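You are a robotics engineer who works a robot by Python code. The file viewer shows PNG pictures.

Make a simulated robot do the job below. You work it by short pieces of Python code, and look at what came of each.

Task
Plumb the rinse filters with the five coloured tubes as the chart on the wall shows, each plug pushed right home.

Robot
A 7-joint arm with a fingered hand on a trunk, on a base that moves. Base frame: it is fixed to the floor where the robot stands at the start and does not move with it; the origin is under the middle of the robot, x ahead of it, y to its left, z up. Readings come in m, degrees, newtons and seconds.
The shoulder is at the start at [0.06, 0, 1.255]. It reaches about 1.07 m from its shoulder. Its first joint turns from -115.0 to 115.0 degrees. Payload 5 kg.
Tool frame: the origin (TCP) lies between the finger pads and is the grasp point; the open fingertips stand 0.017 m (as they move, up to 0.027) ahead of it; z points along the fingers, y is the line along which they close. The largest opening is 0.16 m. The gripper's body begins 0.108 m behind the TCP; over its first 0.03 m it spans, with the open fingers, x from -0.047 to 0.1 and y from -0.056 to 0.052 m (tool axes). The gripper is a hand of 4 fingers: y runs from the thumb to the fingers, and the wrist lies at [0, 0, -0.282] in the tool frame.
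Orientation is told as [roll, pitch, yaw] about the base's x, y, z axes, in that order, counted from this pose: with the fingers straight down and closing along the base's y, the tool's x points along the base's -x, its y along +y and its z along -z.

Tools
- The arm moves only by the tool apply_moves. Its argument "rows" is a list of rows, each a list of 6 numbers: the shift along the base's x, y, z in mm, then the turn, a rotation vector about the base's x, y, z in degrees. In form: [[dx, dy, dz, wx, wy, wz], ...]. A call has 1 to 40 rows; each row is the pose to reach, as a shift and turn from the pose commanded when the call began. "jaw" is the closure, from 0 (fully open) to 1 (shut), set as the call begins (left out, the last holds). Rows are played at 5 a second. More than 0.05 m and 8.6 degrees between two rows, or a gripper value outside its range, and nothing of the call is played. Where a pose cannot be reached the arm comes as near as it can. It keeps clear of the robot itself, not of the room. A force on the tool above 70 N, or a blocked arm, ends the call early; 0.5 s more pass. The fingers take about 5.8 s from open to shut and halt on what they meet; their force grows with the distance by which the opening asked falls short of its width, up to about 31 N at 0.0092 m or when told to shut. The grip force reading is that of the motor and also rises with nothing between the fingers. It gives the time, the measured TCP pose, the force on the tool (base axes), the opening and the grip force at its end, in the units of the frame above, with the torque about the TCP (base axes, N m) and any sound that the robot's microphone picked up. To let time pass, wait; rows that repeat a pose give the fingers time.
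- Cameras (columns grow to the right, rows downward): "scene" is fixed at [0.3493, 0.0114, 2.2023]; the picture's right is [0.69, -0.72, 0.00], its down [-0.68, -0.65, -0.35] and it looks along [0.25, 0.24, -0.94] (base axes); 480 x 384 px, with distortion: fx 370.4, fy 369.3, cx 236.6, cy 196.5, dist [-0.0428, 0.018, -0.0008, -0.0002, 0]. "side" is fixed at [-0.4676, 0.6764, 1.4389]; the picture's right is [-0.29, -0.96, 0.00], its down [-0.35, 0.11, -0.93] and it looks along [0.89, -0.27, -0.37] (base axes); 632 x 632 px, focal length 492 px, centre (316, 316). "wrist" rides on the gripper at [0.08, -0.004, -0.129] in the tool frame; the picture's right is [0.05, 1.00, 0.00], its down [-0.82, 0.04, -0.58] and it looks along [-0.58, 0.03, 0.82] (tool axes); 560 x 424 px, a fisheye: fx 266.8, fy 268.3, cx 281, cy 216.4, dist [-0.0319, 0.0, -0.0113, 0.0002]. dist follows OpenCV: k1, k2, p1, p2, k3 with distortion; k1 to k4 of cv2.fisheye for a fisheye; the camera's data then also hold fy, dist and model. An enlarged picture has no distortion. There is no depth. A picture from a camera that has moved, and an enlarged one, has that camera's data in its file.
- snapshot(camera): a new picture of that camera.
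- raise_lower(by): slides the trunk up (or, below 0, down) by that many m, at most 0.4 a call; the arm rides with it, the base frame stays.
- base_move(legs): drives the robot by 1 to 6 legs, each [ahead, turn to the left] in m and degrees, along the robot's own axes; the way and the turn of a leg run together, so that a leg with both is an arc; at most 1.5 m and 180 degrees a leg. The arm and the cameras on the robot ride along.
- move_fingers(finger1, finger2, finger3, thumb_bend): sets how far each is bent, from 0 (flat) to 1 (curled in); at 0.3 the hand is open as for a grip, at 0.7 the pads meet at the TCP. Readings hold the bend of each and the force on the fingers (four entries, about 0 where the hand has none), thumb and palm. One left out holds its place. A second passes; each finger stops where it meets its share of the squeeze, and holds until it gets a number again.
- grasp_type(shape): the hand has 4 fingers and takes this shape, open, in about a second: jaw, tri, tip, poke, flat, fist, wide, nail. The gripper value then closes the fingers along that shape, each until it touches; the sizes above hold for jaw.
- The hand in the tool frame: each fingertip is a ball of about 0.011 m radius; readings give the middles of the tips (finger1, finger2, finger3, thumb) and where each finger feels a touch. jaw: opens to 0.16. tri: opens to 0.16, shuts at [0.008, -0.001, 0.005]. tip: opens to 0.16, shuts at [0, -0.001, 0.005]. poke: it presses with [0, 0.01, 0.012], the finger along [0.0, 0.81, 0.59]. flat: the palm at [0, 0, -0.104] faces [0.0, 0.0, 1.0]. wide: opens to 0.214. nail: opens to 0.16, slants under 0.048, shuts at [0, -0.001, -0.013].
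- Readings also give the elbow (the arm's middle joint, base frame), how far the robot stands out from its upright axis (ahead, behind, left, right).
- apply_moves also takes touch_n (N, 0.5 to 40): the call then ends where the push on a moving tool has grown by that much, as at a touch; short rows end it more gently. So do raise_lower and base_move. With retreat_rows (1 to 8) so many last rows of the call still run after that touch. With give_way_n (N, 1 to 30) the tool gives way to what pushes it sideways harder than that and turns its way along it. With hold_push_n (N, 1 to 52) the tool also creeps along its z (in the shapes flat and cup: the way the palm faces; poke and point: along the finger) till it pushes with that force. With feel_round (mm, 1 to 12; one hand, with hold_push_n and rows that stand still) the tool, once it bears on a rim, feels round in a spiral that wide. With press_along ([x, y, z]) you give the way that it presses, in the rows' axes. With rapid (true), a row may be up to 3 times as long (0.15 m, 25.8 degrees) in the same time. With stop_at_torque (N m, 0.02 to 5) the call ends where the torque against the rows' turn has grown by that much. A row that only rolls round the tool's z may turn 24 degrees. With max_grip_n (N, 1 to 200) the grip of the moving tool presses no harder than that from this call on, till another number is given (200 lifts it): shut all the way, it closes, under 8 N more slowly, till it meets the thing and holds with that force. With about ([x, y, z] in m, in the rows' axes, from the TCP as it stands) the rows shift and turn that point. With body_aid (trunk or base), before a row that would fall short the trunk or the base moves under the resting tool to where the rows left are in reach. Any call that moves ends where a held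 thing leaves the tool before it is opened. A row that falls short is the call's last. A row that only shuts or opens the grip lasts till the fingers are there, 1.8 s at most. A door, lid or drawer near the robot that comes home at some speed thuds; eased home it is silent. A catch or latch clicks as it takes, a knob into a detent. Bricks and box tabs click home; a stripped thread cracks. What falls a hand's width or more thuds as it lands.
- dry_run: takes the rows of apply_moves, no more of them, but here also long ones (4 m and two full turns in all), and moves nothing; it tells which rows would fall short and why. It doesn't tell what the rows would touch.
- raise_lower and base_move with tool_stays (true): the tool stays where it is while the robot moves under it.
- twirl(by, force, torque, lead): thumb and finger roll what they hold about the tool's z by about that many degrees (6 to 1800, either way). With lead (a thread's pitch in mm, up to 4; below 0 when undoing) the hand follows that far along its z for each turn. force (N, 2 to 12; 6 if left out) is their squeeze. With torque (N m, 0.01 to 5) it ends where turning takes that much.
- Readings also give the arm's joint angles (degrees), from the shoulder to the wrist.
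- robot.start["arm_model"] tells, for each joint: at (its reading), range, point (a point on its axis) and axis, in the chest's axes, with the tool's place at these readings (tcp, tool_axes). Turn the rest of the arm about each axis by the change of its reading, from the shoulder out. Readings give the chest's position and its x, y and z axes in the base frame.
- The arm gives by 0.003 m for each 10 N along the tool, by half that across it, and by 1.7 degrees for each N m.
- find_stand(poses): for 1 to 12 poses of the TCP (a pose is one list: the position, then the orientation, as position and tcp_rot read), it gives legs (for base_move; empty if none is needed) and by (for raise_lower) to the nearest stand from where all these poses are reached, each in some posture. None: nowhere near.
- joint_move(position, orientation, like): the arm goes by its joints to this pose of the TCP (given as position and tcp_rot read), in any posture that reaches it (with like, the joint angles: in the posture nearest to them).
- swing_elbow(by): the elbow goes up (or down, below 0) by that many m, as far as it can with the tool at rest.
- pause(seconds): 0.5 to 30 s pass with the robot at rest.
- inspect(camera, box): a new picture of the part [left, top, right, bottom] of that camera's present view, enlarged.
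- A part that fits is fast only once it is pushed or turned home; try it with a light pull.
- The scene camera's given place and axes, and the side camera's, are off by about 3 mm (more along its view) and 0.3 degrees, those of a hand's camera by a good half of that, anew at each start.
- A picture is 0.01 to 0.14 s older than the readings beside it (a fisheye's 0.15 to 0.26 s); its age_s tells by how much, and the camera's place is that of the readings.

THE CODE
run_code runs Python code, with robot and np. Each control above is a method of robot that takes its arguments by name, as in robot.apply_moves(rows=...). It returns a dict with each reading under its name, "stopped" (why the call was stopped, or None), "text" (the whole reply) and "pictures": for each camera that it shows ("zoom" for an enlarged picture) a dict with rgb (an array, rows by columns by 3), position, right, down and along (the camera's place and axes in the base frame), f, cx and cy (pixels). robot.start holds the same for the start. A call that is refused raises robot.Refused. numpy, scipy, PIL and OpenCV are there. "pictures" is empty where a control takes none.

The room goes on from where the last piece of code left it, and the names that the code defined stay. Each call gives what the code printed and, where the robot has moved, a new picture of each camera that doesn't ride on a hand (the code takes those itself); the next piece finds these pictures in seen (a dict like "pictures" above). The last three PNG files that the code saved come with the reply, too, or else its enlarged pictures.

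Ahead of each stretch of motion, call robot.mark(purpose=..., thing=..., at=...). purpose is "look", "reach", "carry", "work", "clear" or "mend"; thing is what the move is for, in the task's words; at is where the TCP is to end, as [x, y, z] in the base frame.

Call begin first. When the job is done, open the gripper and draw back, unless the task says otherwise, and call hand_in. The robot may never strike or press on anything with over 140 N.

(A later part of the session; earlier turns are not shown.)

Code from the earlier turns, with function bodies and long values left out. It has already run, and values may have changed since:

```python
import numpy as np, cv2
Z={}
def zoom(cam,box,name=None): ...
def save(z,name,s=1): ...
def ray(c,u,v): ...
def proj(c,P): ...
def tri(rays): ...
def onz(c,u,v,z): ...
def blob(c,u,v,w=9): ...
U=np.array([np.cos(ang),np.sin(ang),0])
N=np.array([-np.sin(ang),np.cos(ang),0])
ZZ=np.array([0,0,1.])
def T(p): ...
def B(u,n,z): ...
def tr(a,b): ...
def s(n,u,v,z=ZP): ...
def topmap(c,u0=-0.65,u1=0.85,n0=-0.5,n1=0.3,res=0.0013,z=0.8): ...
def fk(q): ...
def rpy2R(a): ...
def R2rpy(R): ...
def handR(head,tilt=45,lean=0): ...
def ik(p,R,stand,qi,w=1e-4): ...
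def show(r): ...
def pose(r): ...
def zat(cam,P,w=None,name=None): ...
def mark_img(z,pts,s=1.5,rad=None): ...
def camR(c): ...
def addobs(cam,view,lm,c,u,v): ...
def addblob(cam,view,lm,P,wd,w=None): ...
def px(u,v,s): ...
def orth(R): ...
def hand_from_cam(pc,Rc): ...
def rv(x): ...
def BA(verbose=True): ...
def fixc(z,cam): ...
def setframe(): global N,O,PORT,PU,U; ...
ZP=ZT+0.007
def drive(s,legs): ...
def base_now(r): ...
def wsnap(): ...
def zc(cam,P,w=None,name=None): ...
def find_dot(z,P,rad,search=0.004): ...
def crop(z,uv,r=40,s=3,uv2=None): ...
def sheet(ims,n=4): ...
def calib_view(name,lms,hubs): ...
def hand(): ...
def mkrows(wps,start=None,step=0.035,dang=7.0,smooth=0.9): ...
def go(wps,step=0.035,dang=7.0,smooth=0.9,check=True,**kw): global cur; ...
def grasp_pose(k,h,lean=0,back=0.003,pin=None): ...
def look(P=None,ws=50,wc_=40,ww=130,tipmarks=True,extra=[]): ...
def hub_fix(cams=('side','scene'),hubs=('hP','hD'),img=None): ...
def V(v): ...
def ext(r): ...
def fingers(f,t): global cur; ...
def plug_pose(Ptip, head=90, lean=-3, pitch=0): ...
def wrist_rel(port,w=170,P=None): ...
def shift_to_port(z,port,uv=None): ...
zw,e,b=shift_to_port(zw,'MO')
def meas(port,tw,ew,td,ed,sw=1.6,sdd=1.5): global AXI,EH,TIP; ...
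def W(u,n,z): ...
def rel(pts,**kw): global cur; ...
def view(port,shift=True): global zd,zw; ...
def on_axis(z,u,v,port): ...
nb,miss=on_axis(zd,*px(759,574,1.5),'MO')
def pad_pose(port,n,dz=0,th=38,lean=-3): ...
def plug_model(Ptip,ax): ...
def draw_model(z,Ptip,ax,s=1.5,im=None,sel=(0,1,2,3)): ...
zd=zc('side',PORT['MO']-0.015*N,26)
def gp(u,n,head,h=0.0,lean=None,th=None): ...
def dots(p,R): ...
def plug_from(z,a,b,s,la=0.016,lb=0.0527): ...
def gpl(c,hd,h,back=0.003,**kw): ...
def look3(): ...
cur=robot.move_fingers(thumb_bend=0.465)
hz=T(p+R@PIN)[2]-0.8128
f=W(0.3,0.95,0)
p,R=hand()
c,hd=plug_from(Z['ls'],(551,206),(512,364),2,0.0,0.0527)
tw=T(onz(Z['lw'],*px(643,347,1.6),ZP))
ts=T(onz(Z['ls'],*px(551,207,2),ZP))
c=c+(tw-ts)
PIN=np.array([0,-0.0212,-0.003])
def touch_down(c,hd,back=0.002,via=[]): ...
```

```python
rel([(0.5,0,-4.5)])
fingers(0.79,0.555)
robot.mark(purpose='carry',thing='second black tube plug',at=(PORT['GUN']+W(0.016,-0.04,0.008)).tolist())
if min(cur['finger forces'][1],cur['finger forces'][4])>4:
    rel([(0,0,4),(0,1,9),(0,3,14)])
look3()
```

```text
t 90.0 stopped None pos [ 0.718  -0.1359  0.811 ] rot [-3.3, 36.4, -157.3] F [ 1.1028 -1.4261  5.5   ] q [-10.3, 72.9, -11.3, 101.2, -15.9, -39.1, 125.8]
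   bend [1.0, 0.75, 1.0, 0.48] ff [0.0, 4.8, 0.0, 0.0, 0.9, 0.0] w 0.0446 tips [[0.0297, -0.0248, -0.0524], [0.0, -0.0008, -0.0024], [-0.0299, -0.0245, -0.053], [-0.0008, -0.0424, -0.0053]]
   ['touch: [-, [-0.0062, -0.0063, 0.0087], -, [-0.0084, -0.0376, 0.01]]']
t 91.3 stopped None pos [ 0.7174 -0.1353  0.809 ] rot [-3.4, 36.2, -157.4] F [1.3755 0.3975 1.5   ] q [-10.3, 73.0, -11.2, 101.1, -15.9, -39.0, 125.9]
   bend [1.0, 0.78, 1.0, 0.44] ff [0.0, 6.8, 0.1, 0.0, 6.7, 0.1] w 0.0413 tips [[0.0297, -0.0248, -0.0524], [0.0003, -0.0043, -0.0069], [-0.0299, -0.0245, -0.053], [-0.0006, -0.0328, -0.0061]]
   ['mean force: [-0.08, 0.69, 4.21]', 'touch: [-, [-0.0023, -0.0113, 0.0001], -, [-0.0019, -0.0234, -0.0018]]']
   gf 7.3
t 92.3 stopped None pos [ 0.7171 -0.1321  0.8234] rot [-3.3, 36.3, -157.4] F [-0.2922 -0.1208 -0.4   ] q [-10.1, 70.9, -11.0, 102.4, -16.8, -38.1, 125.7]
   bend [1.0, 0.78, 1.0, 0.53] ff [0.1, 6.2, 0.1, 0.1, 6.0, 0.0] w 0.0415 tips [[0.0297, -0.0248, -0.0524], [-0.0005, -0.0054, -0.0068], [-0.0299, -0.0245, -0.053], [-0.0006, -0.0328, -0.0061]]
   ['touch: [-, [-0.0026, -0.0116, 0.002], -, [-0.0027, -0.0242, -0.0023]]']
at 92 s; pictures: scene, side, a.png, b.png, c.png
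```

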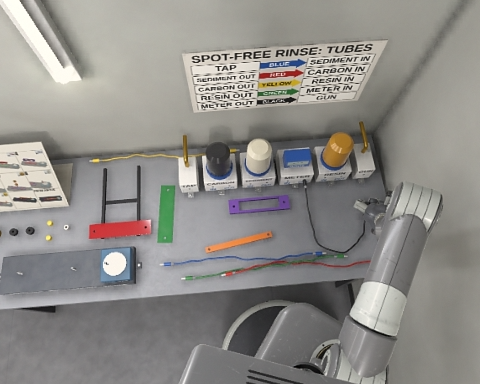

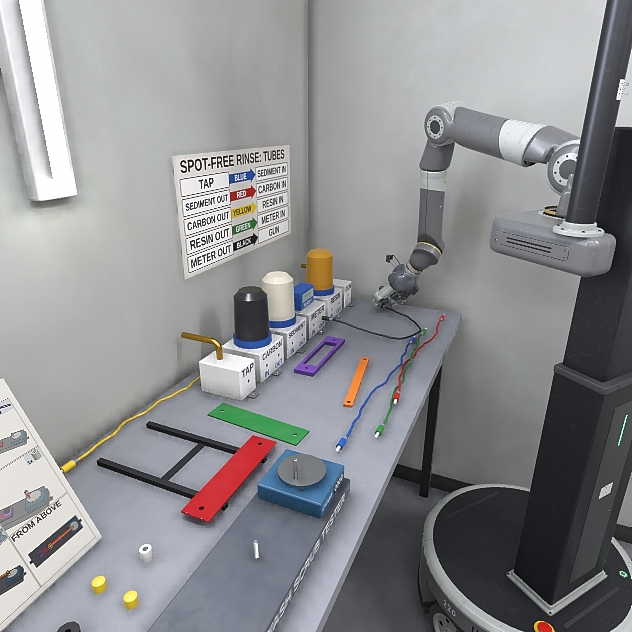

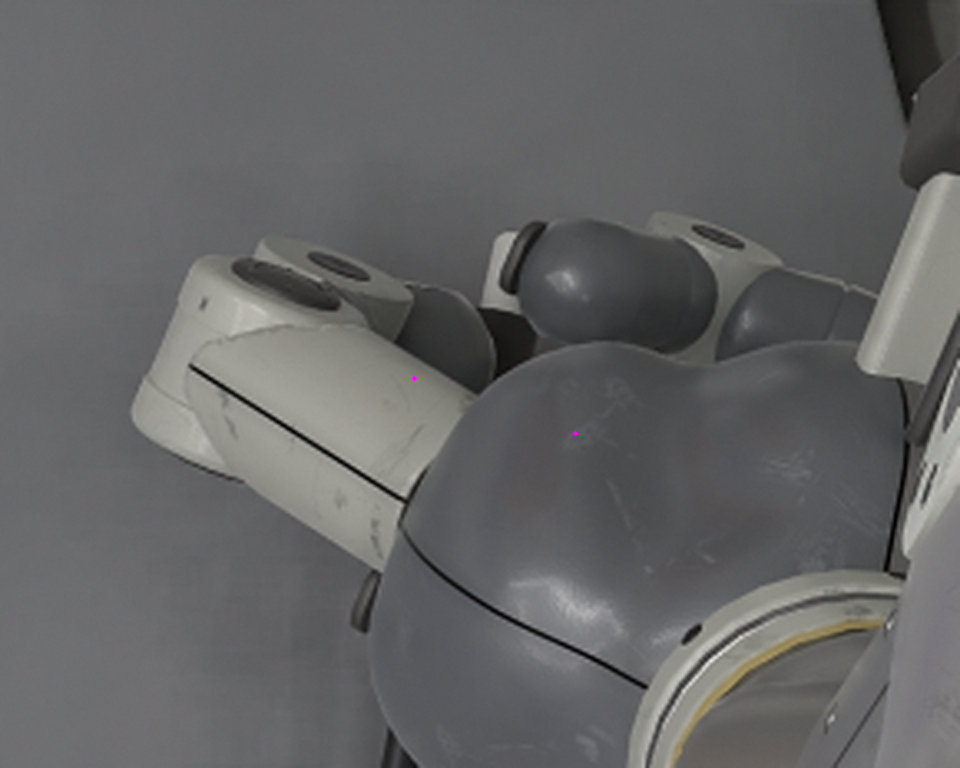

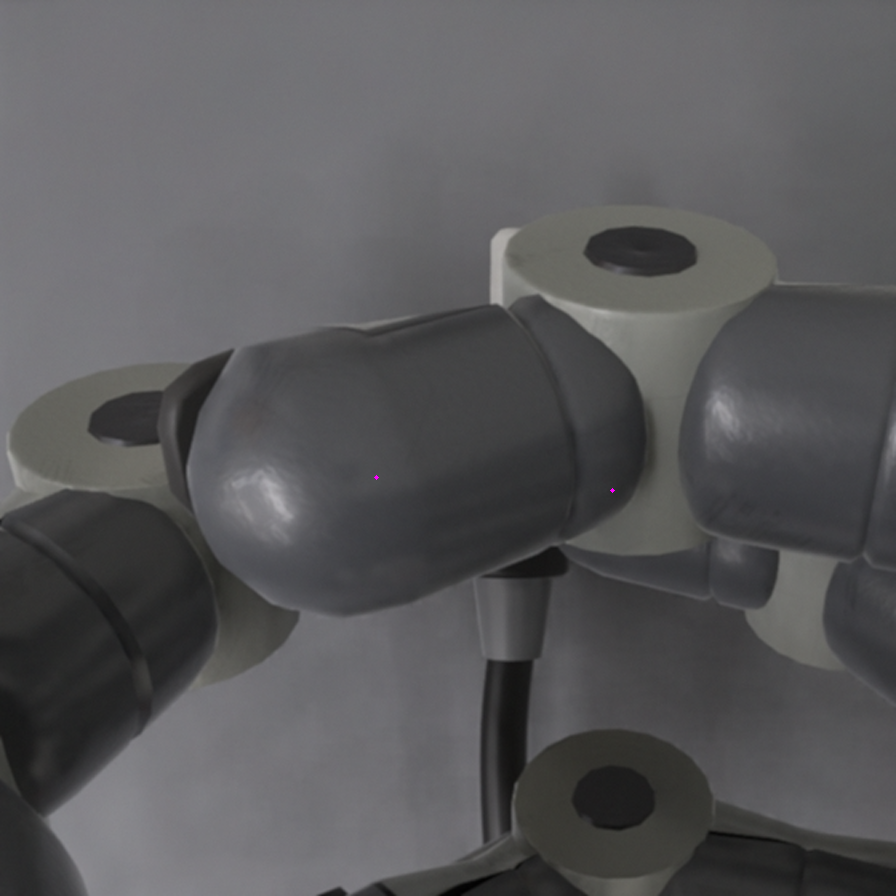

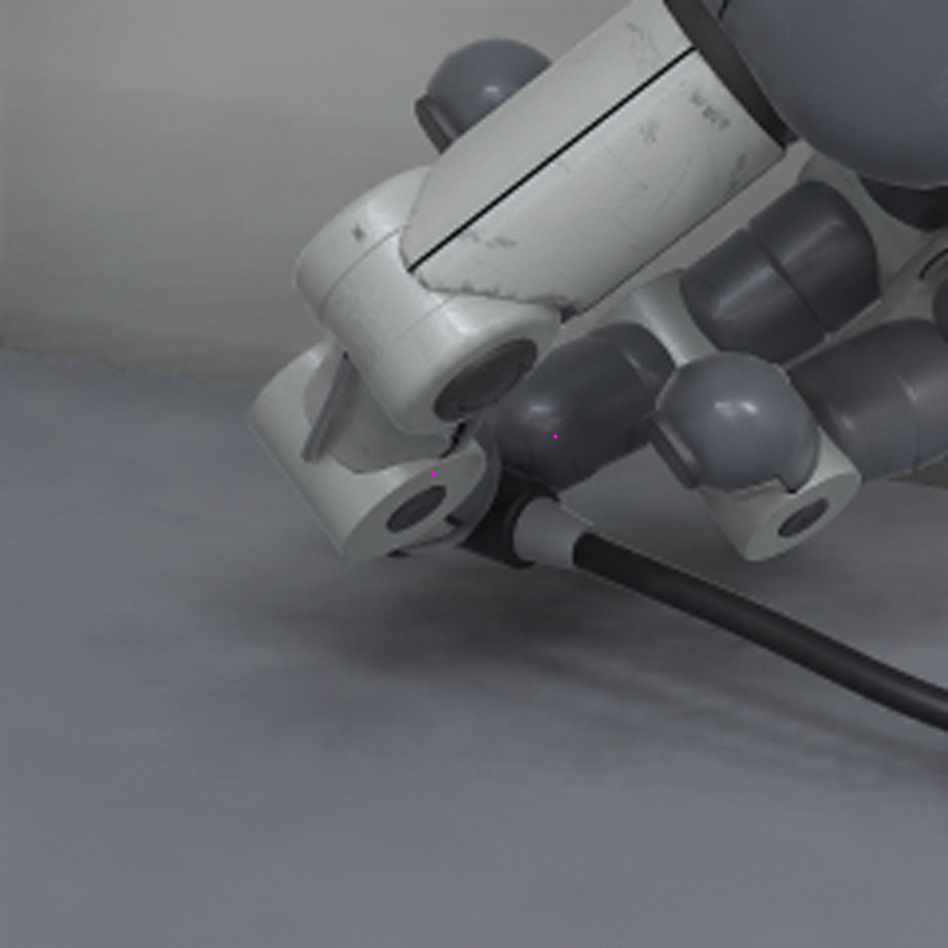

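```python
p,R=hand()
Pe,er=tri([ray(Z['lw'],*px(510,660,1.6)),ray(Z['ld'],*px(584,548,1.5))]);Pt=onz(Z['lw'],*px(515,230,1.6),Pe[2]+0.001)
TIP=R.T@(Pt-p);AXI=R.T@(Pt-Pe);print(er,np.linalg.norm(AXI));AXI/=np.linalg.norm(AXI);print(TIP,AXI)
q=plug_pose(PORT['GUN']-0.011*N,lean=2.5)
go([plug_pose(PORT['GUN']-0.045*N-0.003*ZZ,84,lean=2.5),(*q,1.4)],step=0.02,dang=6,check=False);ext(cur)
view('GUN')
```

```text
[np.float64(0.0015728663787385139), np.float64(0.0015728663787386694)] 0.05178873067991353
[ 0.02   -0.0187  0.0193] [ 0.8173 -0.011   0.5761]
t 94.2 stopped None pos [ 0.7189 -0.0378  0.8436] rot [-3.0, 35.1, -133.5] F [-0.3327 -0.685   0.7   ] q [-1.4, 73.1, -2.2, 82.4, -72.1, -27.1, 147.1]
   bend [1.0, 0.78, 1.0, 0.53] ff [0.0, 6.0, 0.0, 0.2, 5.8, 0.1] w 0.0415 tips [[0.0297, -0.0248, -0.0524], [-0.0005, -0.0054, -0.0068], [-0.0299, -0.0245, -0.053], [-0.0006, -0.0328, -0.0061]]
   ['touch: [-, [-0.0034, -0.0117, 0.0028], -, [-0.0027, -0.0244, -0.0024]]', "joints allow a turn about the tool's z of: [30.0, -340.0]"]
   ['touch: [-, [-0.0034, -0.0117, 0.0028], -, [-0.0027, -0.0244, -0.0024]]']
shift [-0.3953  0.7784  0.2795]
at 94 s; pictures: scene, side, a.png, b.png
```

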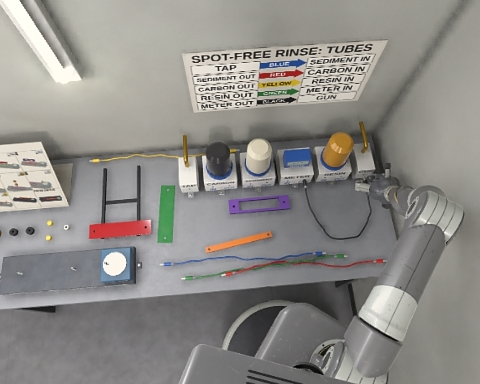

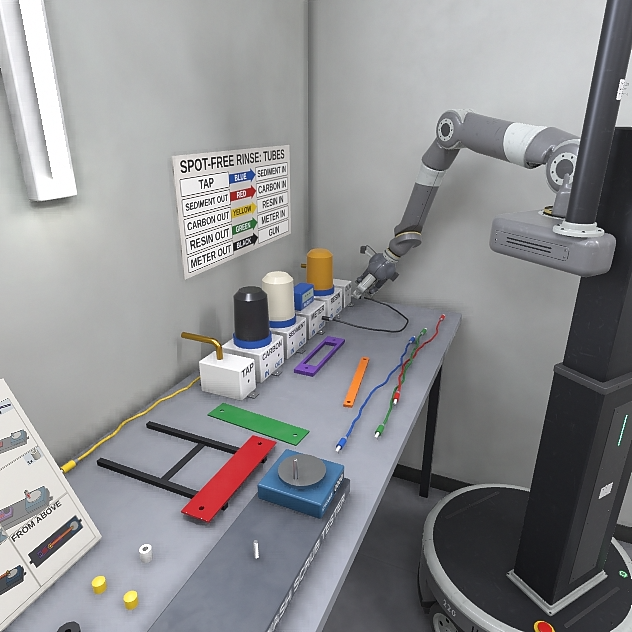

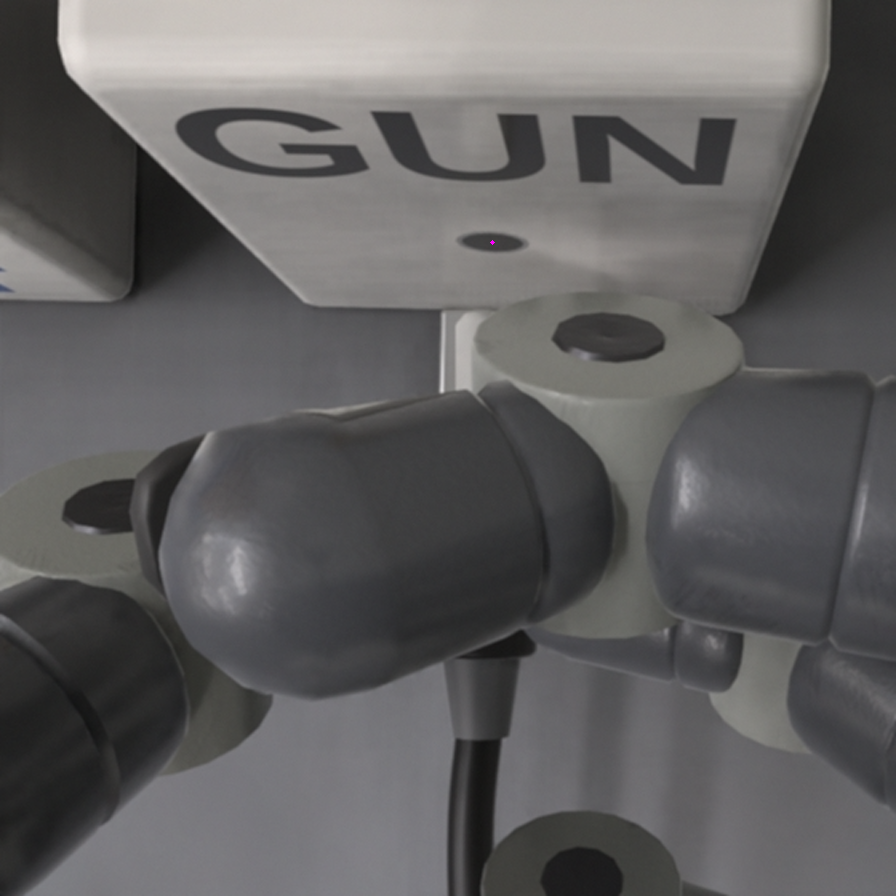

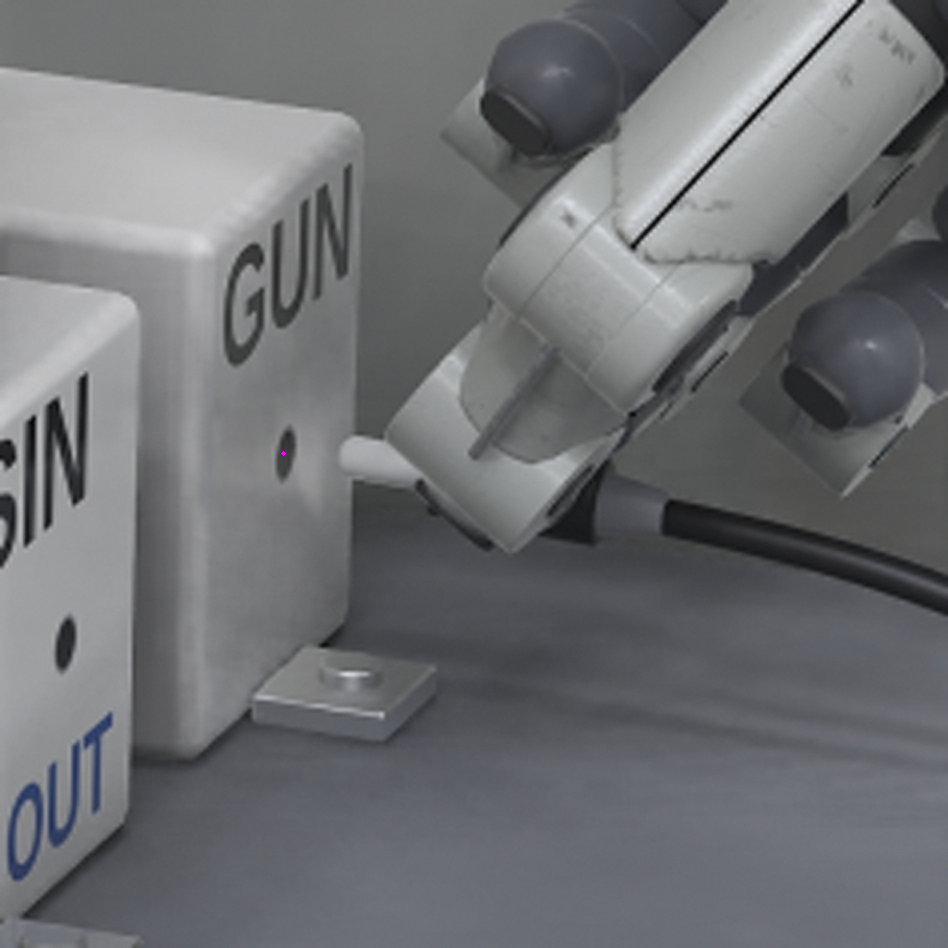

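```python
def start_pin(port,depth=11,tn=4.0,dz=0.0):
    p,R=zw['H'];d=-V(p+EH+R@TIP-PORT[port])*1e3;d[2]+=dz
    robot.mark(purpose='work',thing='tube plug into '+NAME[port],at=(p+W(d[0],d[1]+15,d[2])/1e3).tolist())
    pts=[(d[0]*0.7,(d[1]-3)*0.5,d[2]*0.7),(d[0],d[1]-3,d[2])]+[(d[0],d[1]+s,d[2]) for s in np.linspace(0.5,depth,4)]
    rel(pts,touch_n=tn)
NAME={'TAP':'TAP','CI':'CARBON IN','CO':'CARBON OUT','SI':'SEDIMENT IN','SO':'SEDIMENT OUT','MI':'METER IN','MO':'METER OUT','RI':'RESIN IN','RO':'RESIN OUT','GUN':'GUN'}
meas('GUN',(482,313),(479,739),(345,455),(671,518))
start_pin('GUN')
view('GUN',False)
```

```text
tip-port mm [-0.7201 -9.7933  1.5136] len 0.05283759951940613 head 90.53464542587606 pitch 3.008768512167583 res 0.0004950301529744491 9.943048741731072e-05
TIP [ 0.02   -0.0188  0.0188] AXI [ 0.8454 -0.0282  0.5334] theta 32.24702290707102
t 96.2 stopped stopped in row 6: the force on the tool changed by as much as was asked; the commanded pose now lies on the row's line, as far along as the tool got pos [ 0.7194 -0.0223  0.8408] rot [-3.0, 35.1, -133.5] F [1.6529 1.2992 0.4   ] q [-2.2, 74.3, -2.2, 79.2, -75.8, -26.3, 151.6]
   bend [1.0, 0.78, 1.0, 0.53] ff [0.0, 5.9, 0.0, 0.1, 4.8, 0.1] w 0.0413 tips [[0.0297, -0.0248, -0.0524], [0.0004, -0.0058, -0.0085], [-0.0299, -0.0245, -0.053], [-0.0006, -0.0328, -0.0061]]
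   ['touch: [-, [-0.0063, -0.0122, 0.0019], -, [-0.0027, -0.0253, -0.0005]]', "stopped in row 6: the force on the tool changed by as much as was asked; the commanded pose now lies on the row's line, as far along as the tool got"]
at 96 s; pictures: scene, side, a.png, b.png
```

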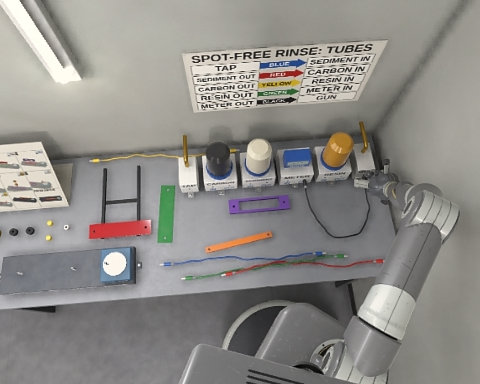

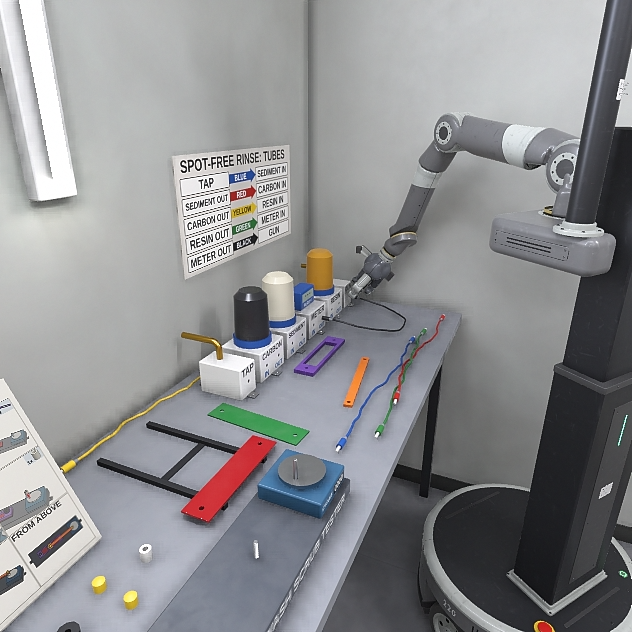

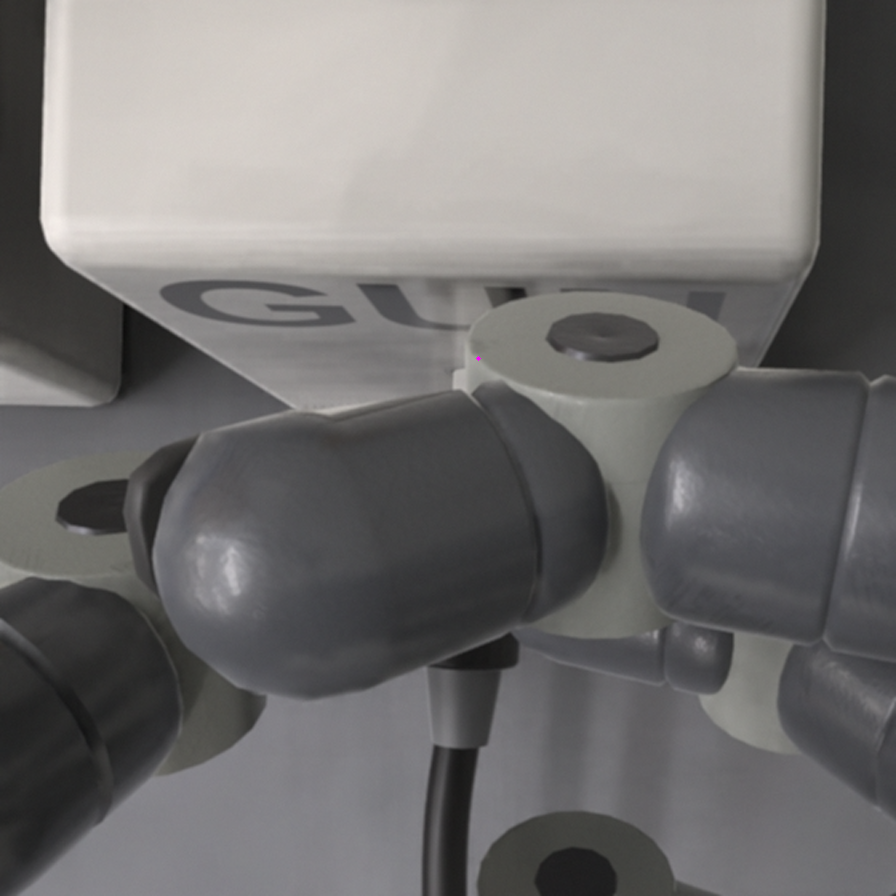

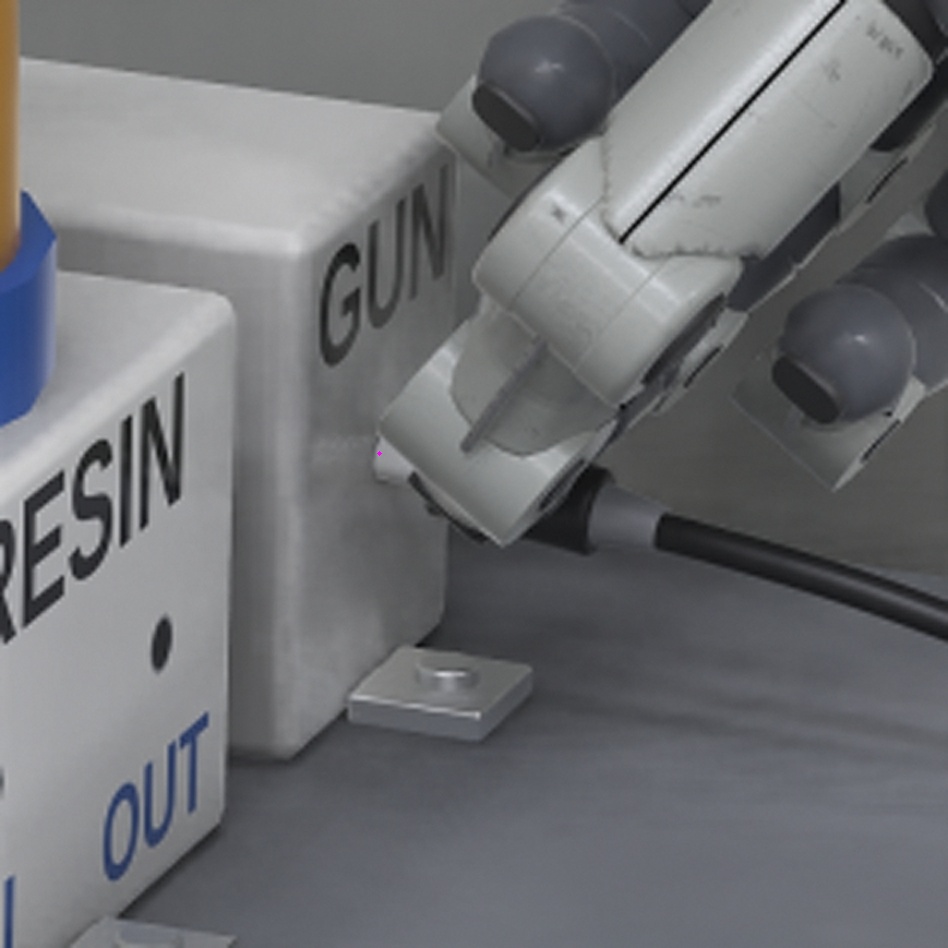

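```python
PAD=np.array([0,-0.0152,-0.0035])
def regrip(port,ew,ed):
    global nb,EH
    Pw=ray(zw,*px(*ew,1.6));o,d=ray(zd,*px(*ed,1.5))
    t=((PORT[port]-o)@U)/(d@U);Pe=o+t*d;nb=(Pe-PORT[port])@N;sag=Pe[2]-PORT[port][2]
    e=Pe-(Pw[0]+Pw[1]*(Pe[2]-Pw[0][2])/Pw[1][2])
    print('depth',(nb+0.0527)*1e3,'sag',sag*1e3,'hand err',V(e)*1e3,'old',V(EH)*1e3)
    EH=W((V(e)[0]+V(EH)[0])/2,V(e)[1],0)
    if nb+0.0527<0.0025: print('too shallow');return False
    st=zw['H']
    q=pad_pose(port,nb+0.0075,np.clip(sag*0.5,-0.002,0.001),th=36,lean=0)
    rows=mkrows([q],st,step=0.009,dang=4)
    fingers(0.73,0.485)
    global cur
    cur=robot.apply_moves(rows=rows);show(cur);ext(cur)
    fingers(0.785,0.59)
    return True
regrip('GUN',(456,747),(664,533))
view('GUN',False)
```

```text
depth 6.3875377686686345 sag -6.142901893750774 hand err [2.2818 2.5599 0.    ] old [-0.3953  0.7784  0.2795]
t 97.3 stopped None pos [ 0.7194 -0.0239  0.8421] rot [-3.0, 35.0, -133.5] F [0.1512 0.1309 0.9   ] q [-2.2, 74.3, -2.2, 79.4, -75.8, -26.3, 151.5]
   bend [1.0, 0.73, 1.0, 0.43] ff [0.1, 0.1, 0.0, 0.1, 0.0, 0.0] w 0.0477 tips [[0.0297, -0.0248, -0.0524], [0.0001, 0.0052, 0.0018], [-0.0299, -0.0245, -0.053], [-0.0004, -0.0452, -0.0017]]
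   ['mean force: [0.58, 0.3, 0.44]']
   gf 0.0
t 98.3 stopped None pos [ 0.7157 -0.0402  0.832 ] rot [-0.4, 35.5, -130.7] F [-0.1863  0.3678 -0.6   ] q [-1.9, 74.1, -2.1, 83.1, -65.0, -26.6, 137.8]
   bend [1.0, 0.73, 1.0, 0.44] ff [0.0, 0.0, 0.0, 0.1, 0.0, 0.0] w 0.0476 tips [[0.0297, -0.0248, -0.0524], [-0.0007, 0.004, 0.0023], [-0.0299, -0.0245, -0.053], [-0.0001, -0.0443, -0.002]]
t 99.5 stopped None pos [ 0.7142 -0.0403  0.832 ] rot [-0.3, 35.4, -130.6] F [-1.8399 -2.9163 -0.5   ] q [-1.9, 74.1, -2.1, 83.1, -65.2, -26.7, 137.9]
   bend [1.0, 0.75, 1.0, 0.6] ff [0.1, 11.1, 0.0, 0.0, 13.7, 0.0] w 0.0429 tips [[0.0297, -0.0248, -0.0524], [0.0008, 0.0015, -0.0023], [-0.0299, -0.0245, -0.053], [-0.0003, -0.0261, -0.0046]]
   ['mean force: [-0.98, -0.68, -0.14]', 'touch: [-, [0.0038, -0.0045, -0.0022], -, [0.0048, -0.018, -0.0009]]']
   gf 12.4
at 100 s; pictures: scene, side, a.png, b.png
```

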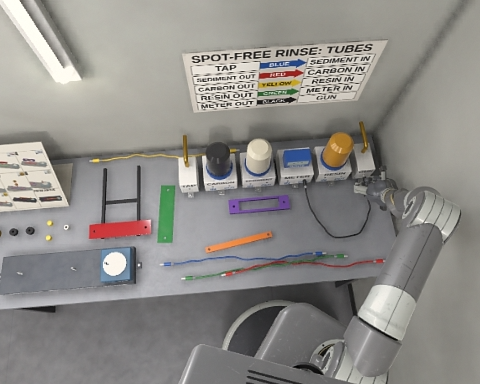

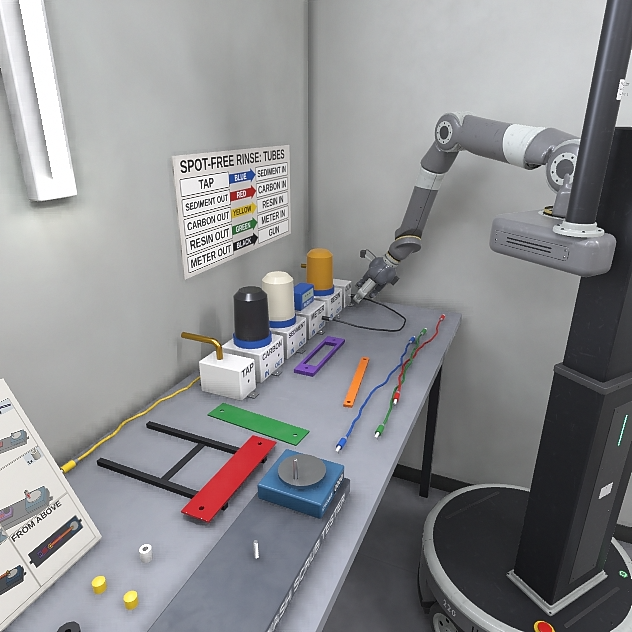

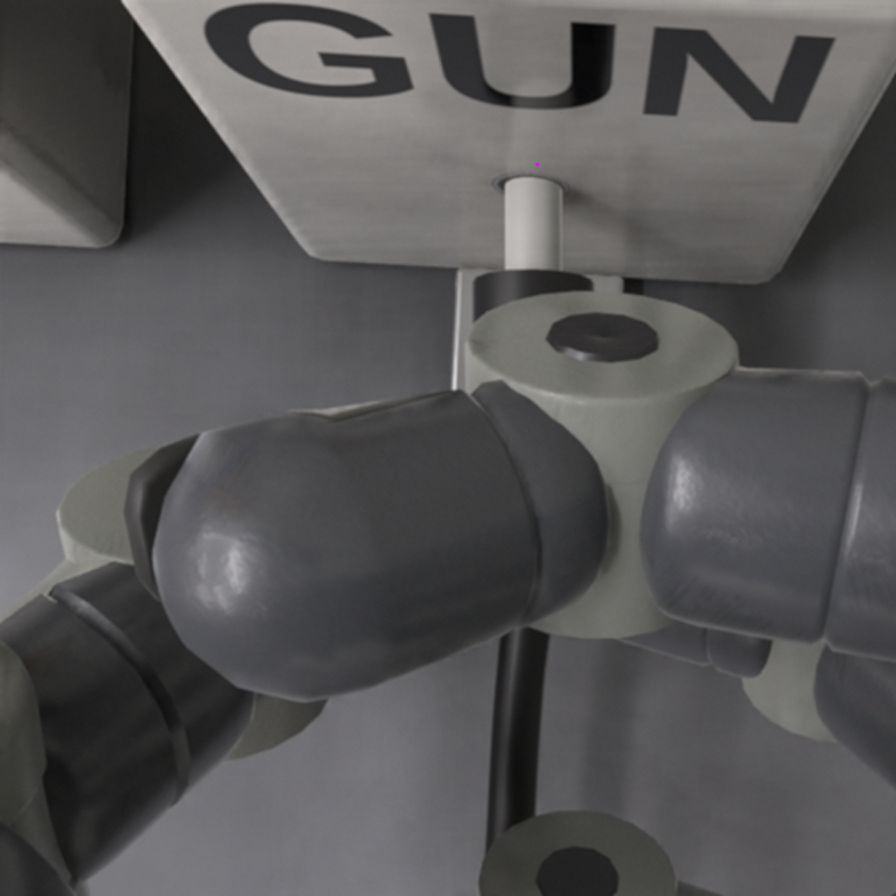

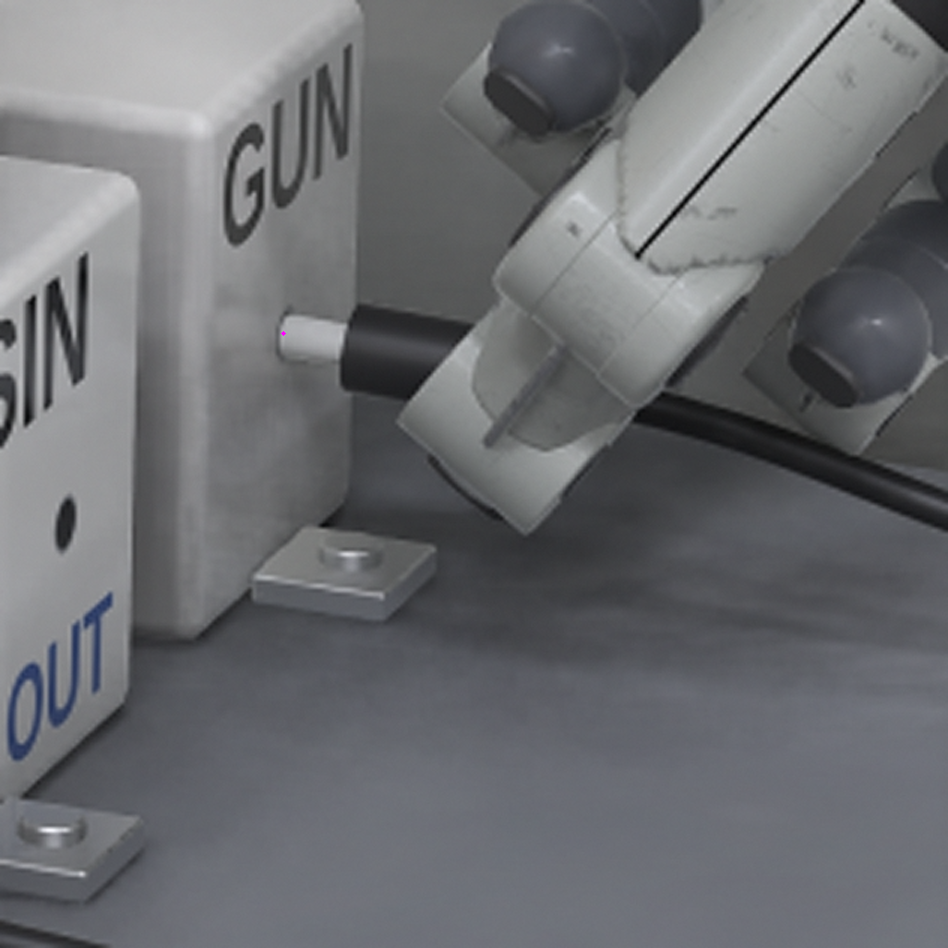

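```python
rel([(-0.5,4,0.5),(-0.6,9,0.8),(-0.6,14,1),(-0.6,18,1.2),(-0.6,21.5,1.3),(-0.6,24,1.4)],touch_n=32)
view('GUN',False);save(draw_model(zd,PORT['GUN']+0.016*N,N,sel=(1,)),'b')
```

```text
t 101.0 stopped None pos [ 0.715  -0.0259  0.8313] rot [-0.3, 35.1, -130.5] F [ -2.3543 -18.972   -1.4   ] q [-2.4, 75.2, -1.6, 79.8, -70.9, -25.0, 143.3]
   bend [1.0, 0.77, 1.0, 0.43] ff [0.0, 17.4, 0.0, 0.0, 18.0, 0.1] w 0.0416 tips [[0.0297, -0.0248, -0.0524], [0.0007, -0.0013, -0.0056], [-0.0297, -0.0259, -0.0528], [0.0, -0.0291, -0.0062]]
   ['touch: [-, [0.0041, -0.0072, -0.0051], -, [0.0035, -0.0214, -0.0044]]', 'heard: snap']
at 101 s; pictures: scene, side, a.png, b.png
```

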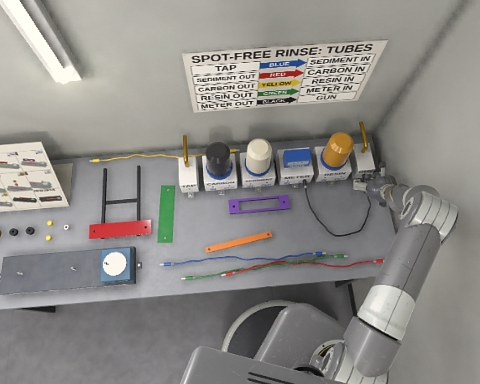

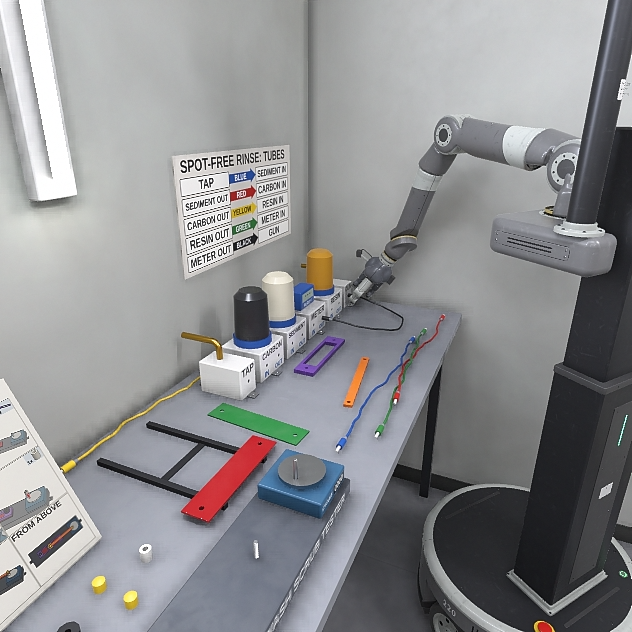

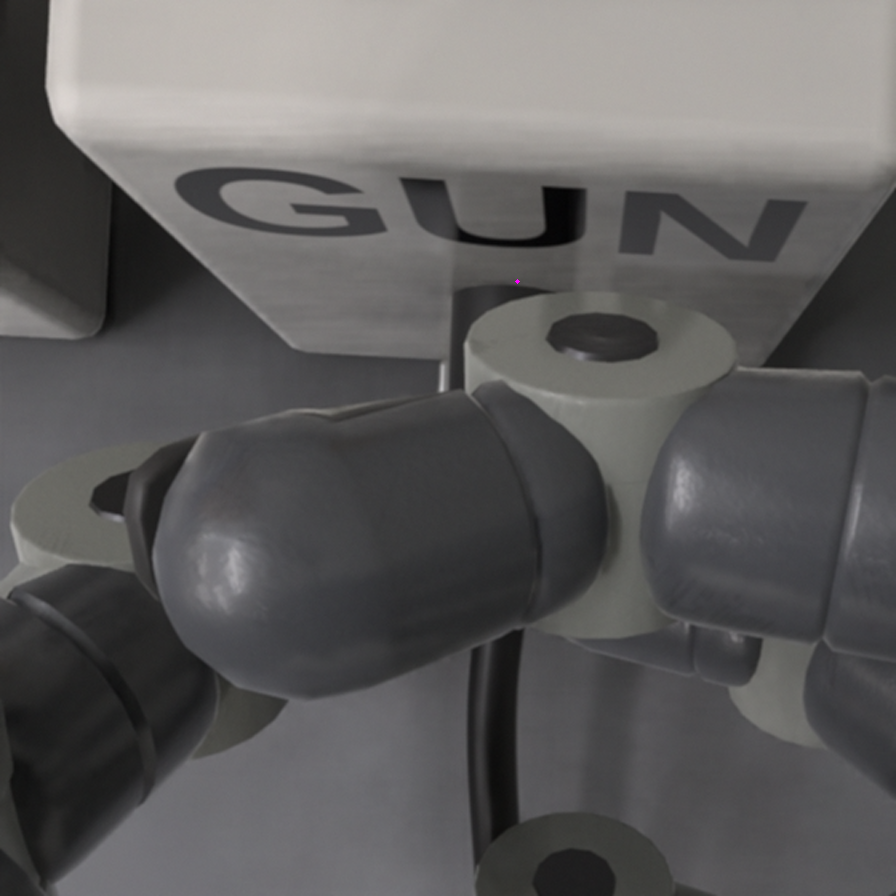

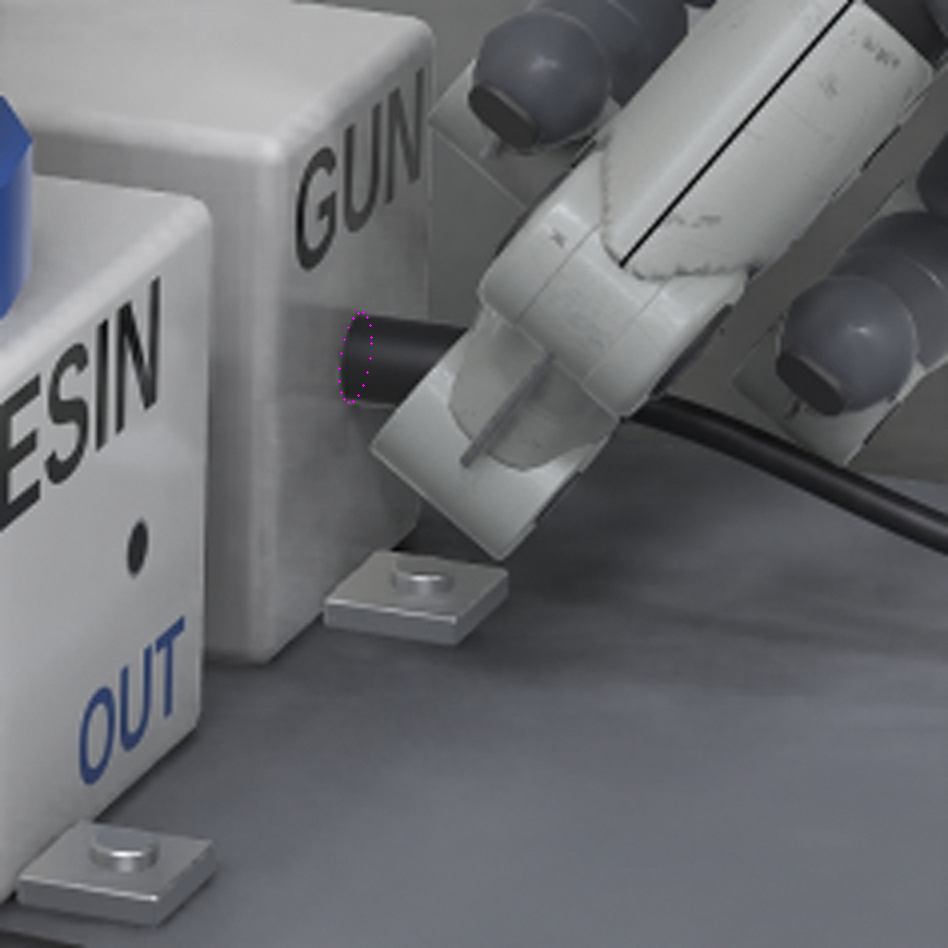

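```python
def Fv(): return V(np.array(cur['wrist_force']))
def tug(port):
    s=-Fv()[1]*0.58+4.0
    rel([(0,-s*0.45,-0.4),(0,-s*0.8,-0.8),(0,-s,-1.0)])
    z=zc('side',PORT[port]-0.012*N,26);return draw_model(z,PORT[port]+0.016*N,N,sel=(1,))[274:674,224:724]
im1=tug('GUN')
robot.mark(purpose='clear',thing='black tube plug',at=(np.array(cur['position'])+W(0,-0.01,0.04)).tolist())
fingers(0.73,0.485)
p,R=hand()
q=pad_pose('MO',-0.031,0.026,36,0)
robot.mark(purpose='mend',thing='black tube plug in METER OUT',at=pad_pose('MO',-0.031,0,36,0)[0].tolist())
go([(p+W(0,-0.008,0.035),R,1.6),pad_pose('MO',-0.042,0.042,36,0),(*pad_pose('MO',-0.036,0.024,36,0),2)],step=0.035,smooth=0.6)
im2=draw_model(zc('side',PORT['GUN']-0.012*N,26),PORT['GUN']+0.016*N,N,sel=(1,2,3))[274:674,224:724]
view('MO',False);save(np.hstack([im1,im2]),'c')
```

```text
t 102.1 stopped None pos [ 0.7132 -0.03    0.8323] rot [-0.3, 35.6, -130.6] F [-1.6826  0.2626 -1.2   ] q [-2.0, 74.6, -1.4, 81.3, -67.8, -25.3, 140.2]
   bend [1.0, 0.76, 1.0, 0.58] ff [0.0, 10.3, 0.0, 0.0, 11.2, 0.1] w 0.0421 tips [[0.0297, -0.0248, -0.0524], [-0.0003, -0.0016, -0.005], [-0.0302, -0.0249, -0.0533], [0.0002, -0.0261, -0.0055]]
   ['touch: [-, [0.0046, -0.0081, -0.003], -, [0.0046, -0.0192, -0.0023]]']
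t 102.9 stopped None pos [ 0.7142 -0.03    0.8338] rot [-0.4, 35.6, -130.8] F [-0.1964  0.2268  0.3   ] q [-1.9, 74.5, -1.4, 81.4, -67.9, -25.4, 140.3]
   bend [1.0, 0.73, 1.0, 0.43] ff [0.0, 0.0, 0.0, 0.0, 0.1, 0.1] w 0.0452 tips [[0.0297, -0.0248, -0.0524], [0.0004, 0.0051, 0.0033], [-0.0302, -0.0249, -0.0533], [-0.0005, -0.0449, -0.0041]]
   ['mean force: [-0.43, -0.01, -0.41]']
   gf 0.1
dry: 12 every row is in reach
fingertips at the last pose, as now bent (base frame): [[0.917, 0.195, 0.922], [0.945, 0.183, 0.859], [0.885, 0.159, 0.887], [0.906, 0.211, 0.865]]
t 105.8 stopped None pos [ 0.4735 -0.0373  0.8615] rot [-0.3, 36.0, -130.7] F [-0.3678 -0.1863  1.3   ] q [-31.3, 64.9, -7.2, 105.8, -14.2, -33.2, 115.5]
   bend [1.0, 0.73, 1.0, 0.47] ff [0.0, 0.0, 0.0, 0.0, 0.0, 0.0] w 0.0452 tips [[0.0297, -0.0248, -0.0524], [-0.0005, 0.0039, 0.0017], [-0.0302, -0.0249, -0.0533], [-0.0005, -0.0449, -0.0041]]
   ["joints allow a turn about the tool's z of: [190.0, -190.0]"]
at 106 s; pictures: scene, side, a.png, b.png, c.png
```

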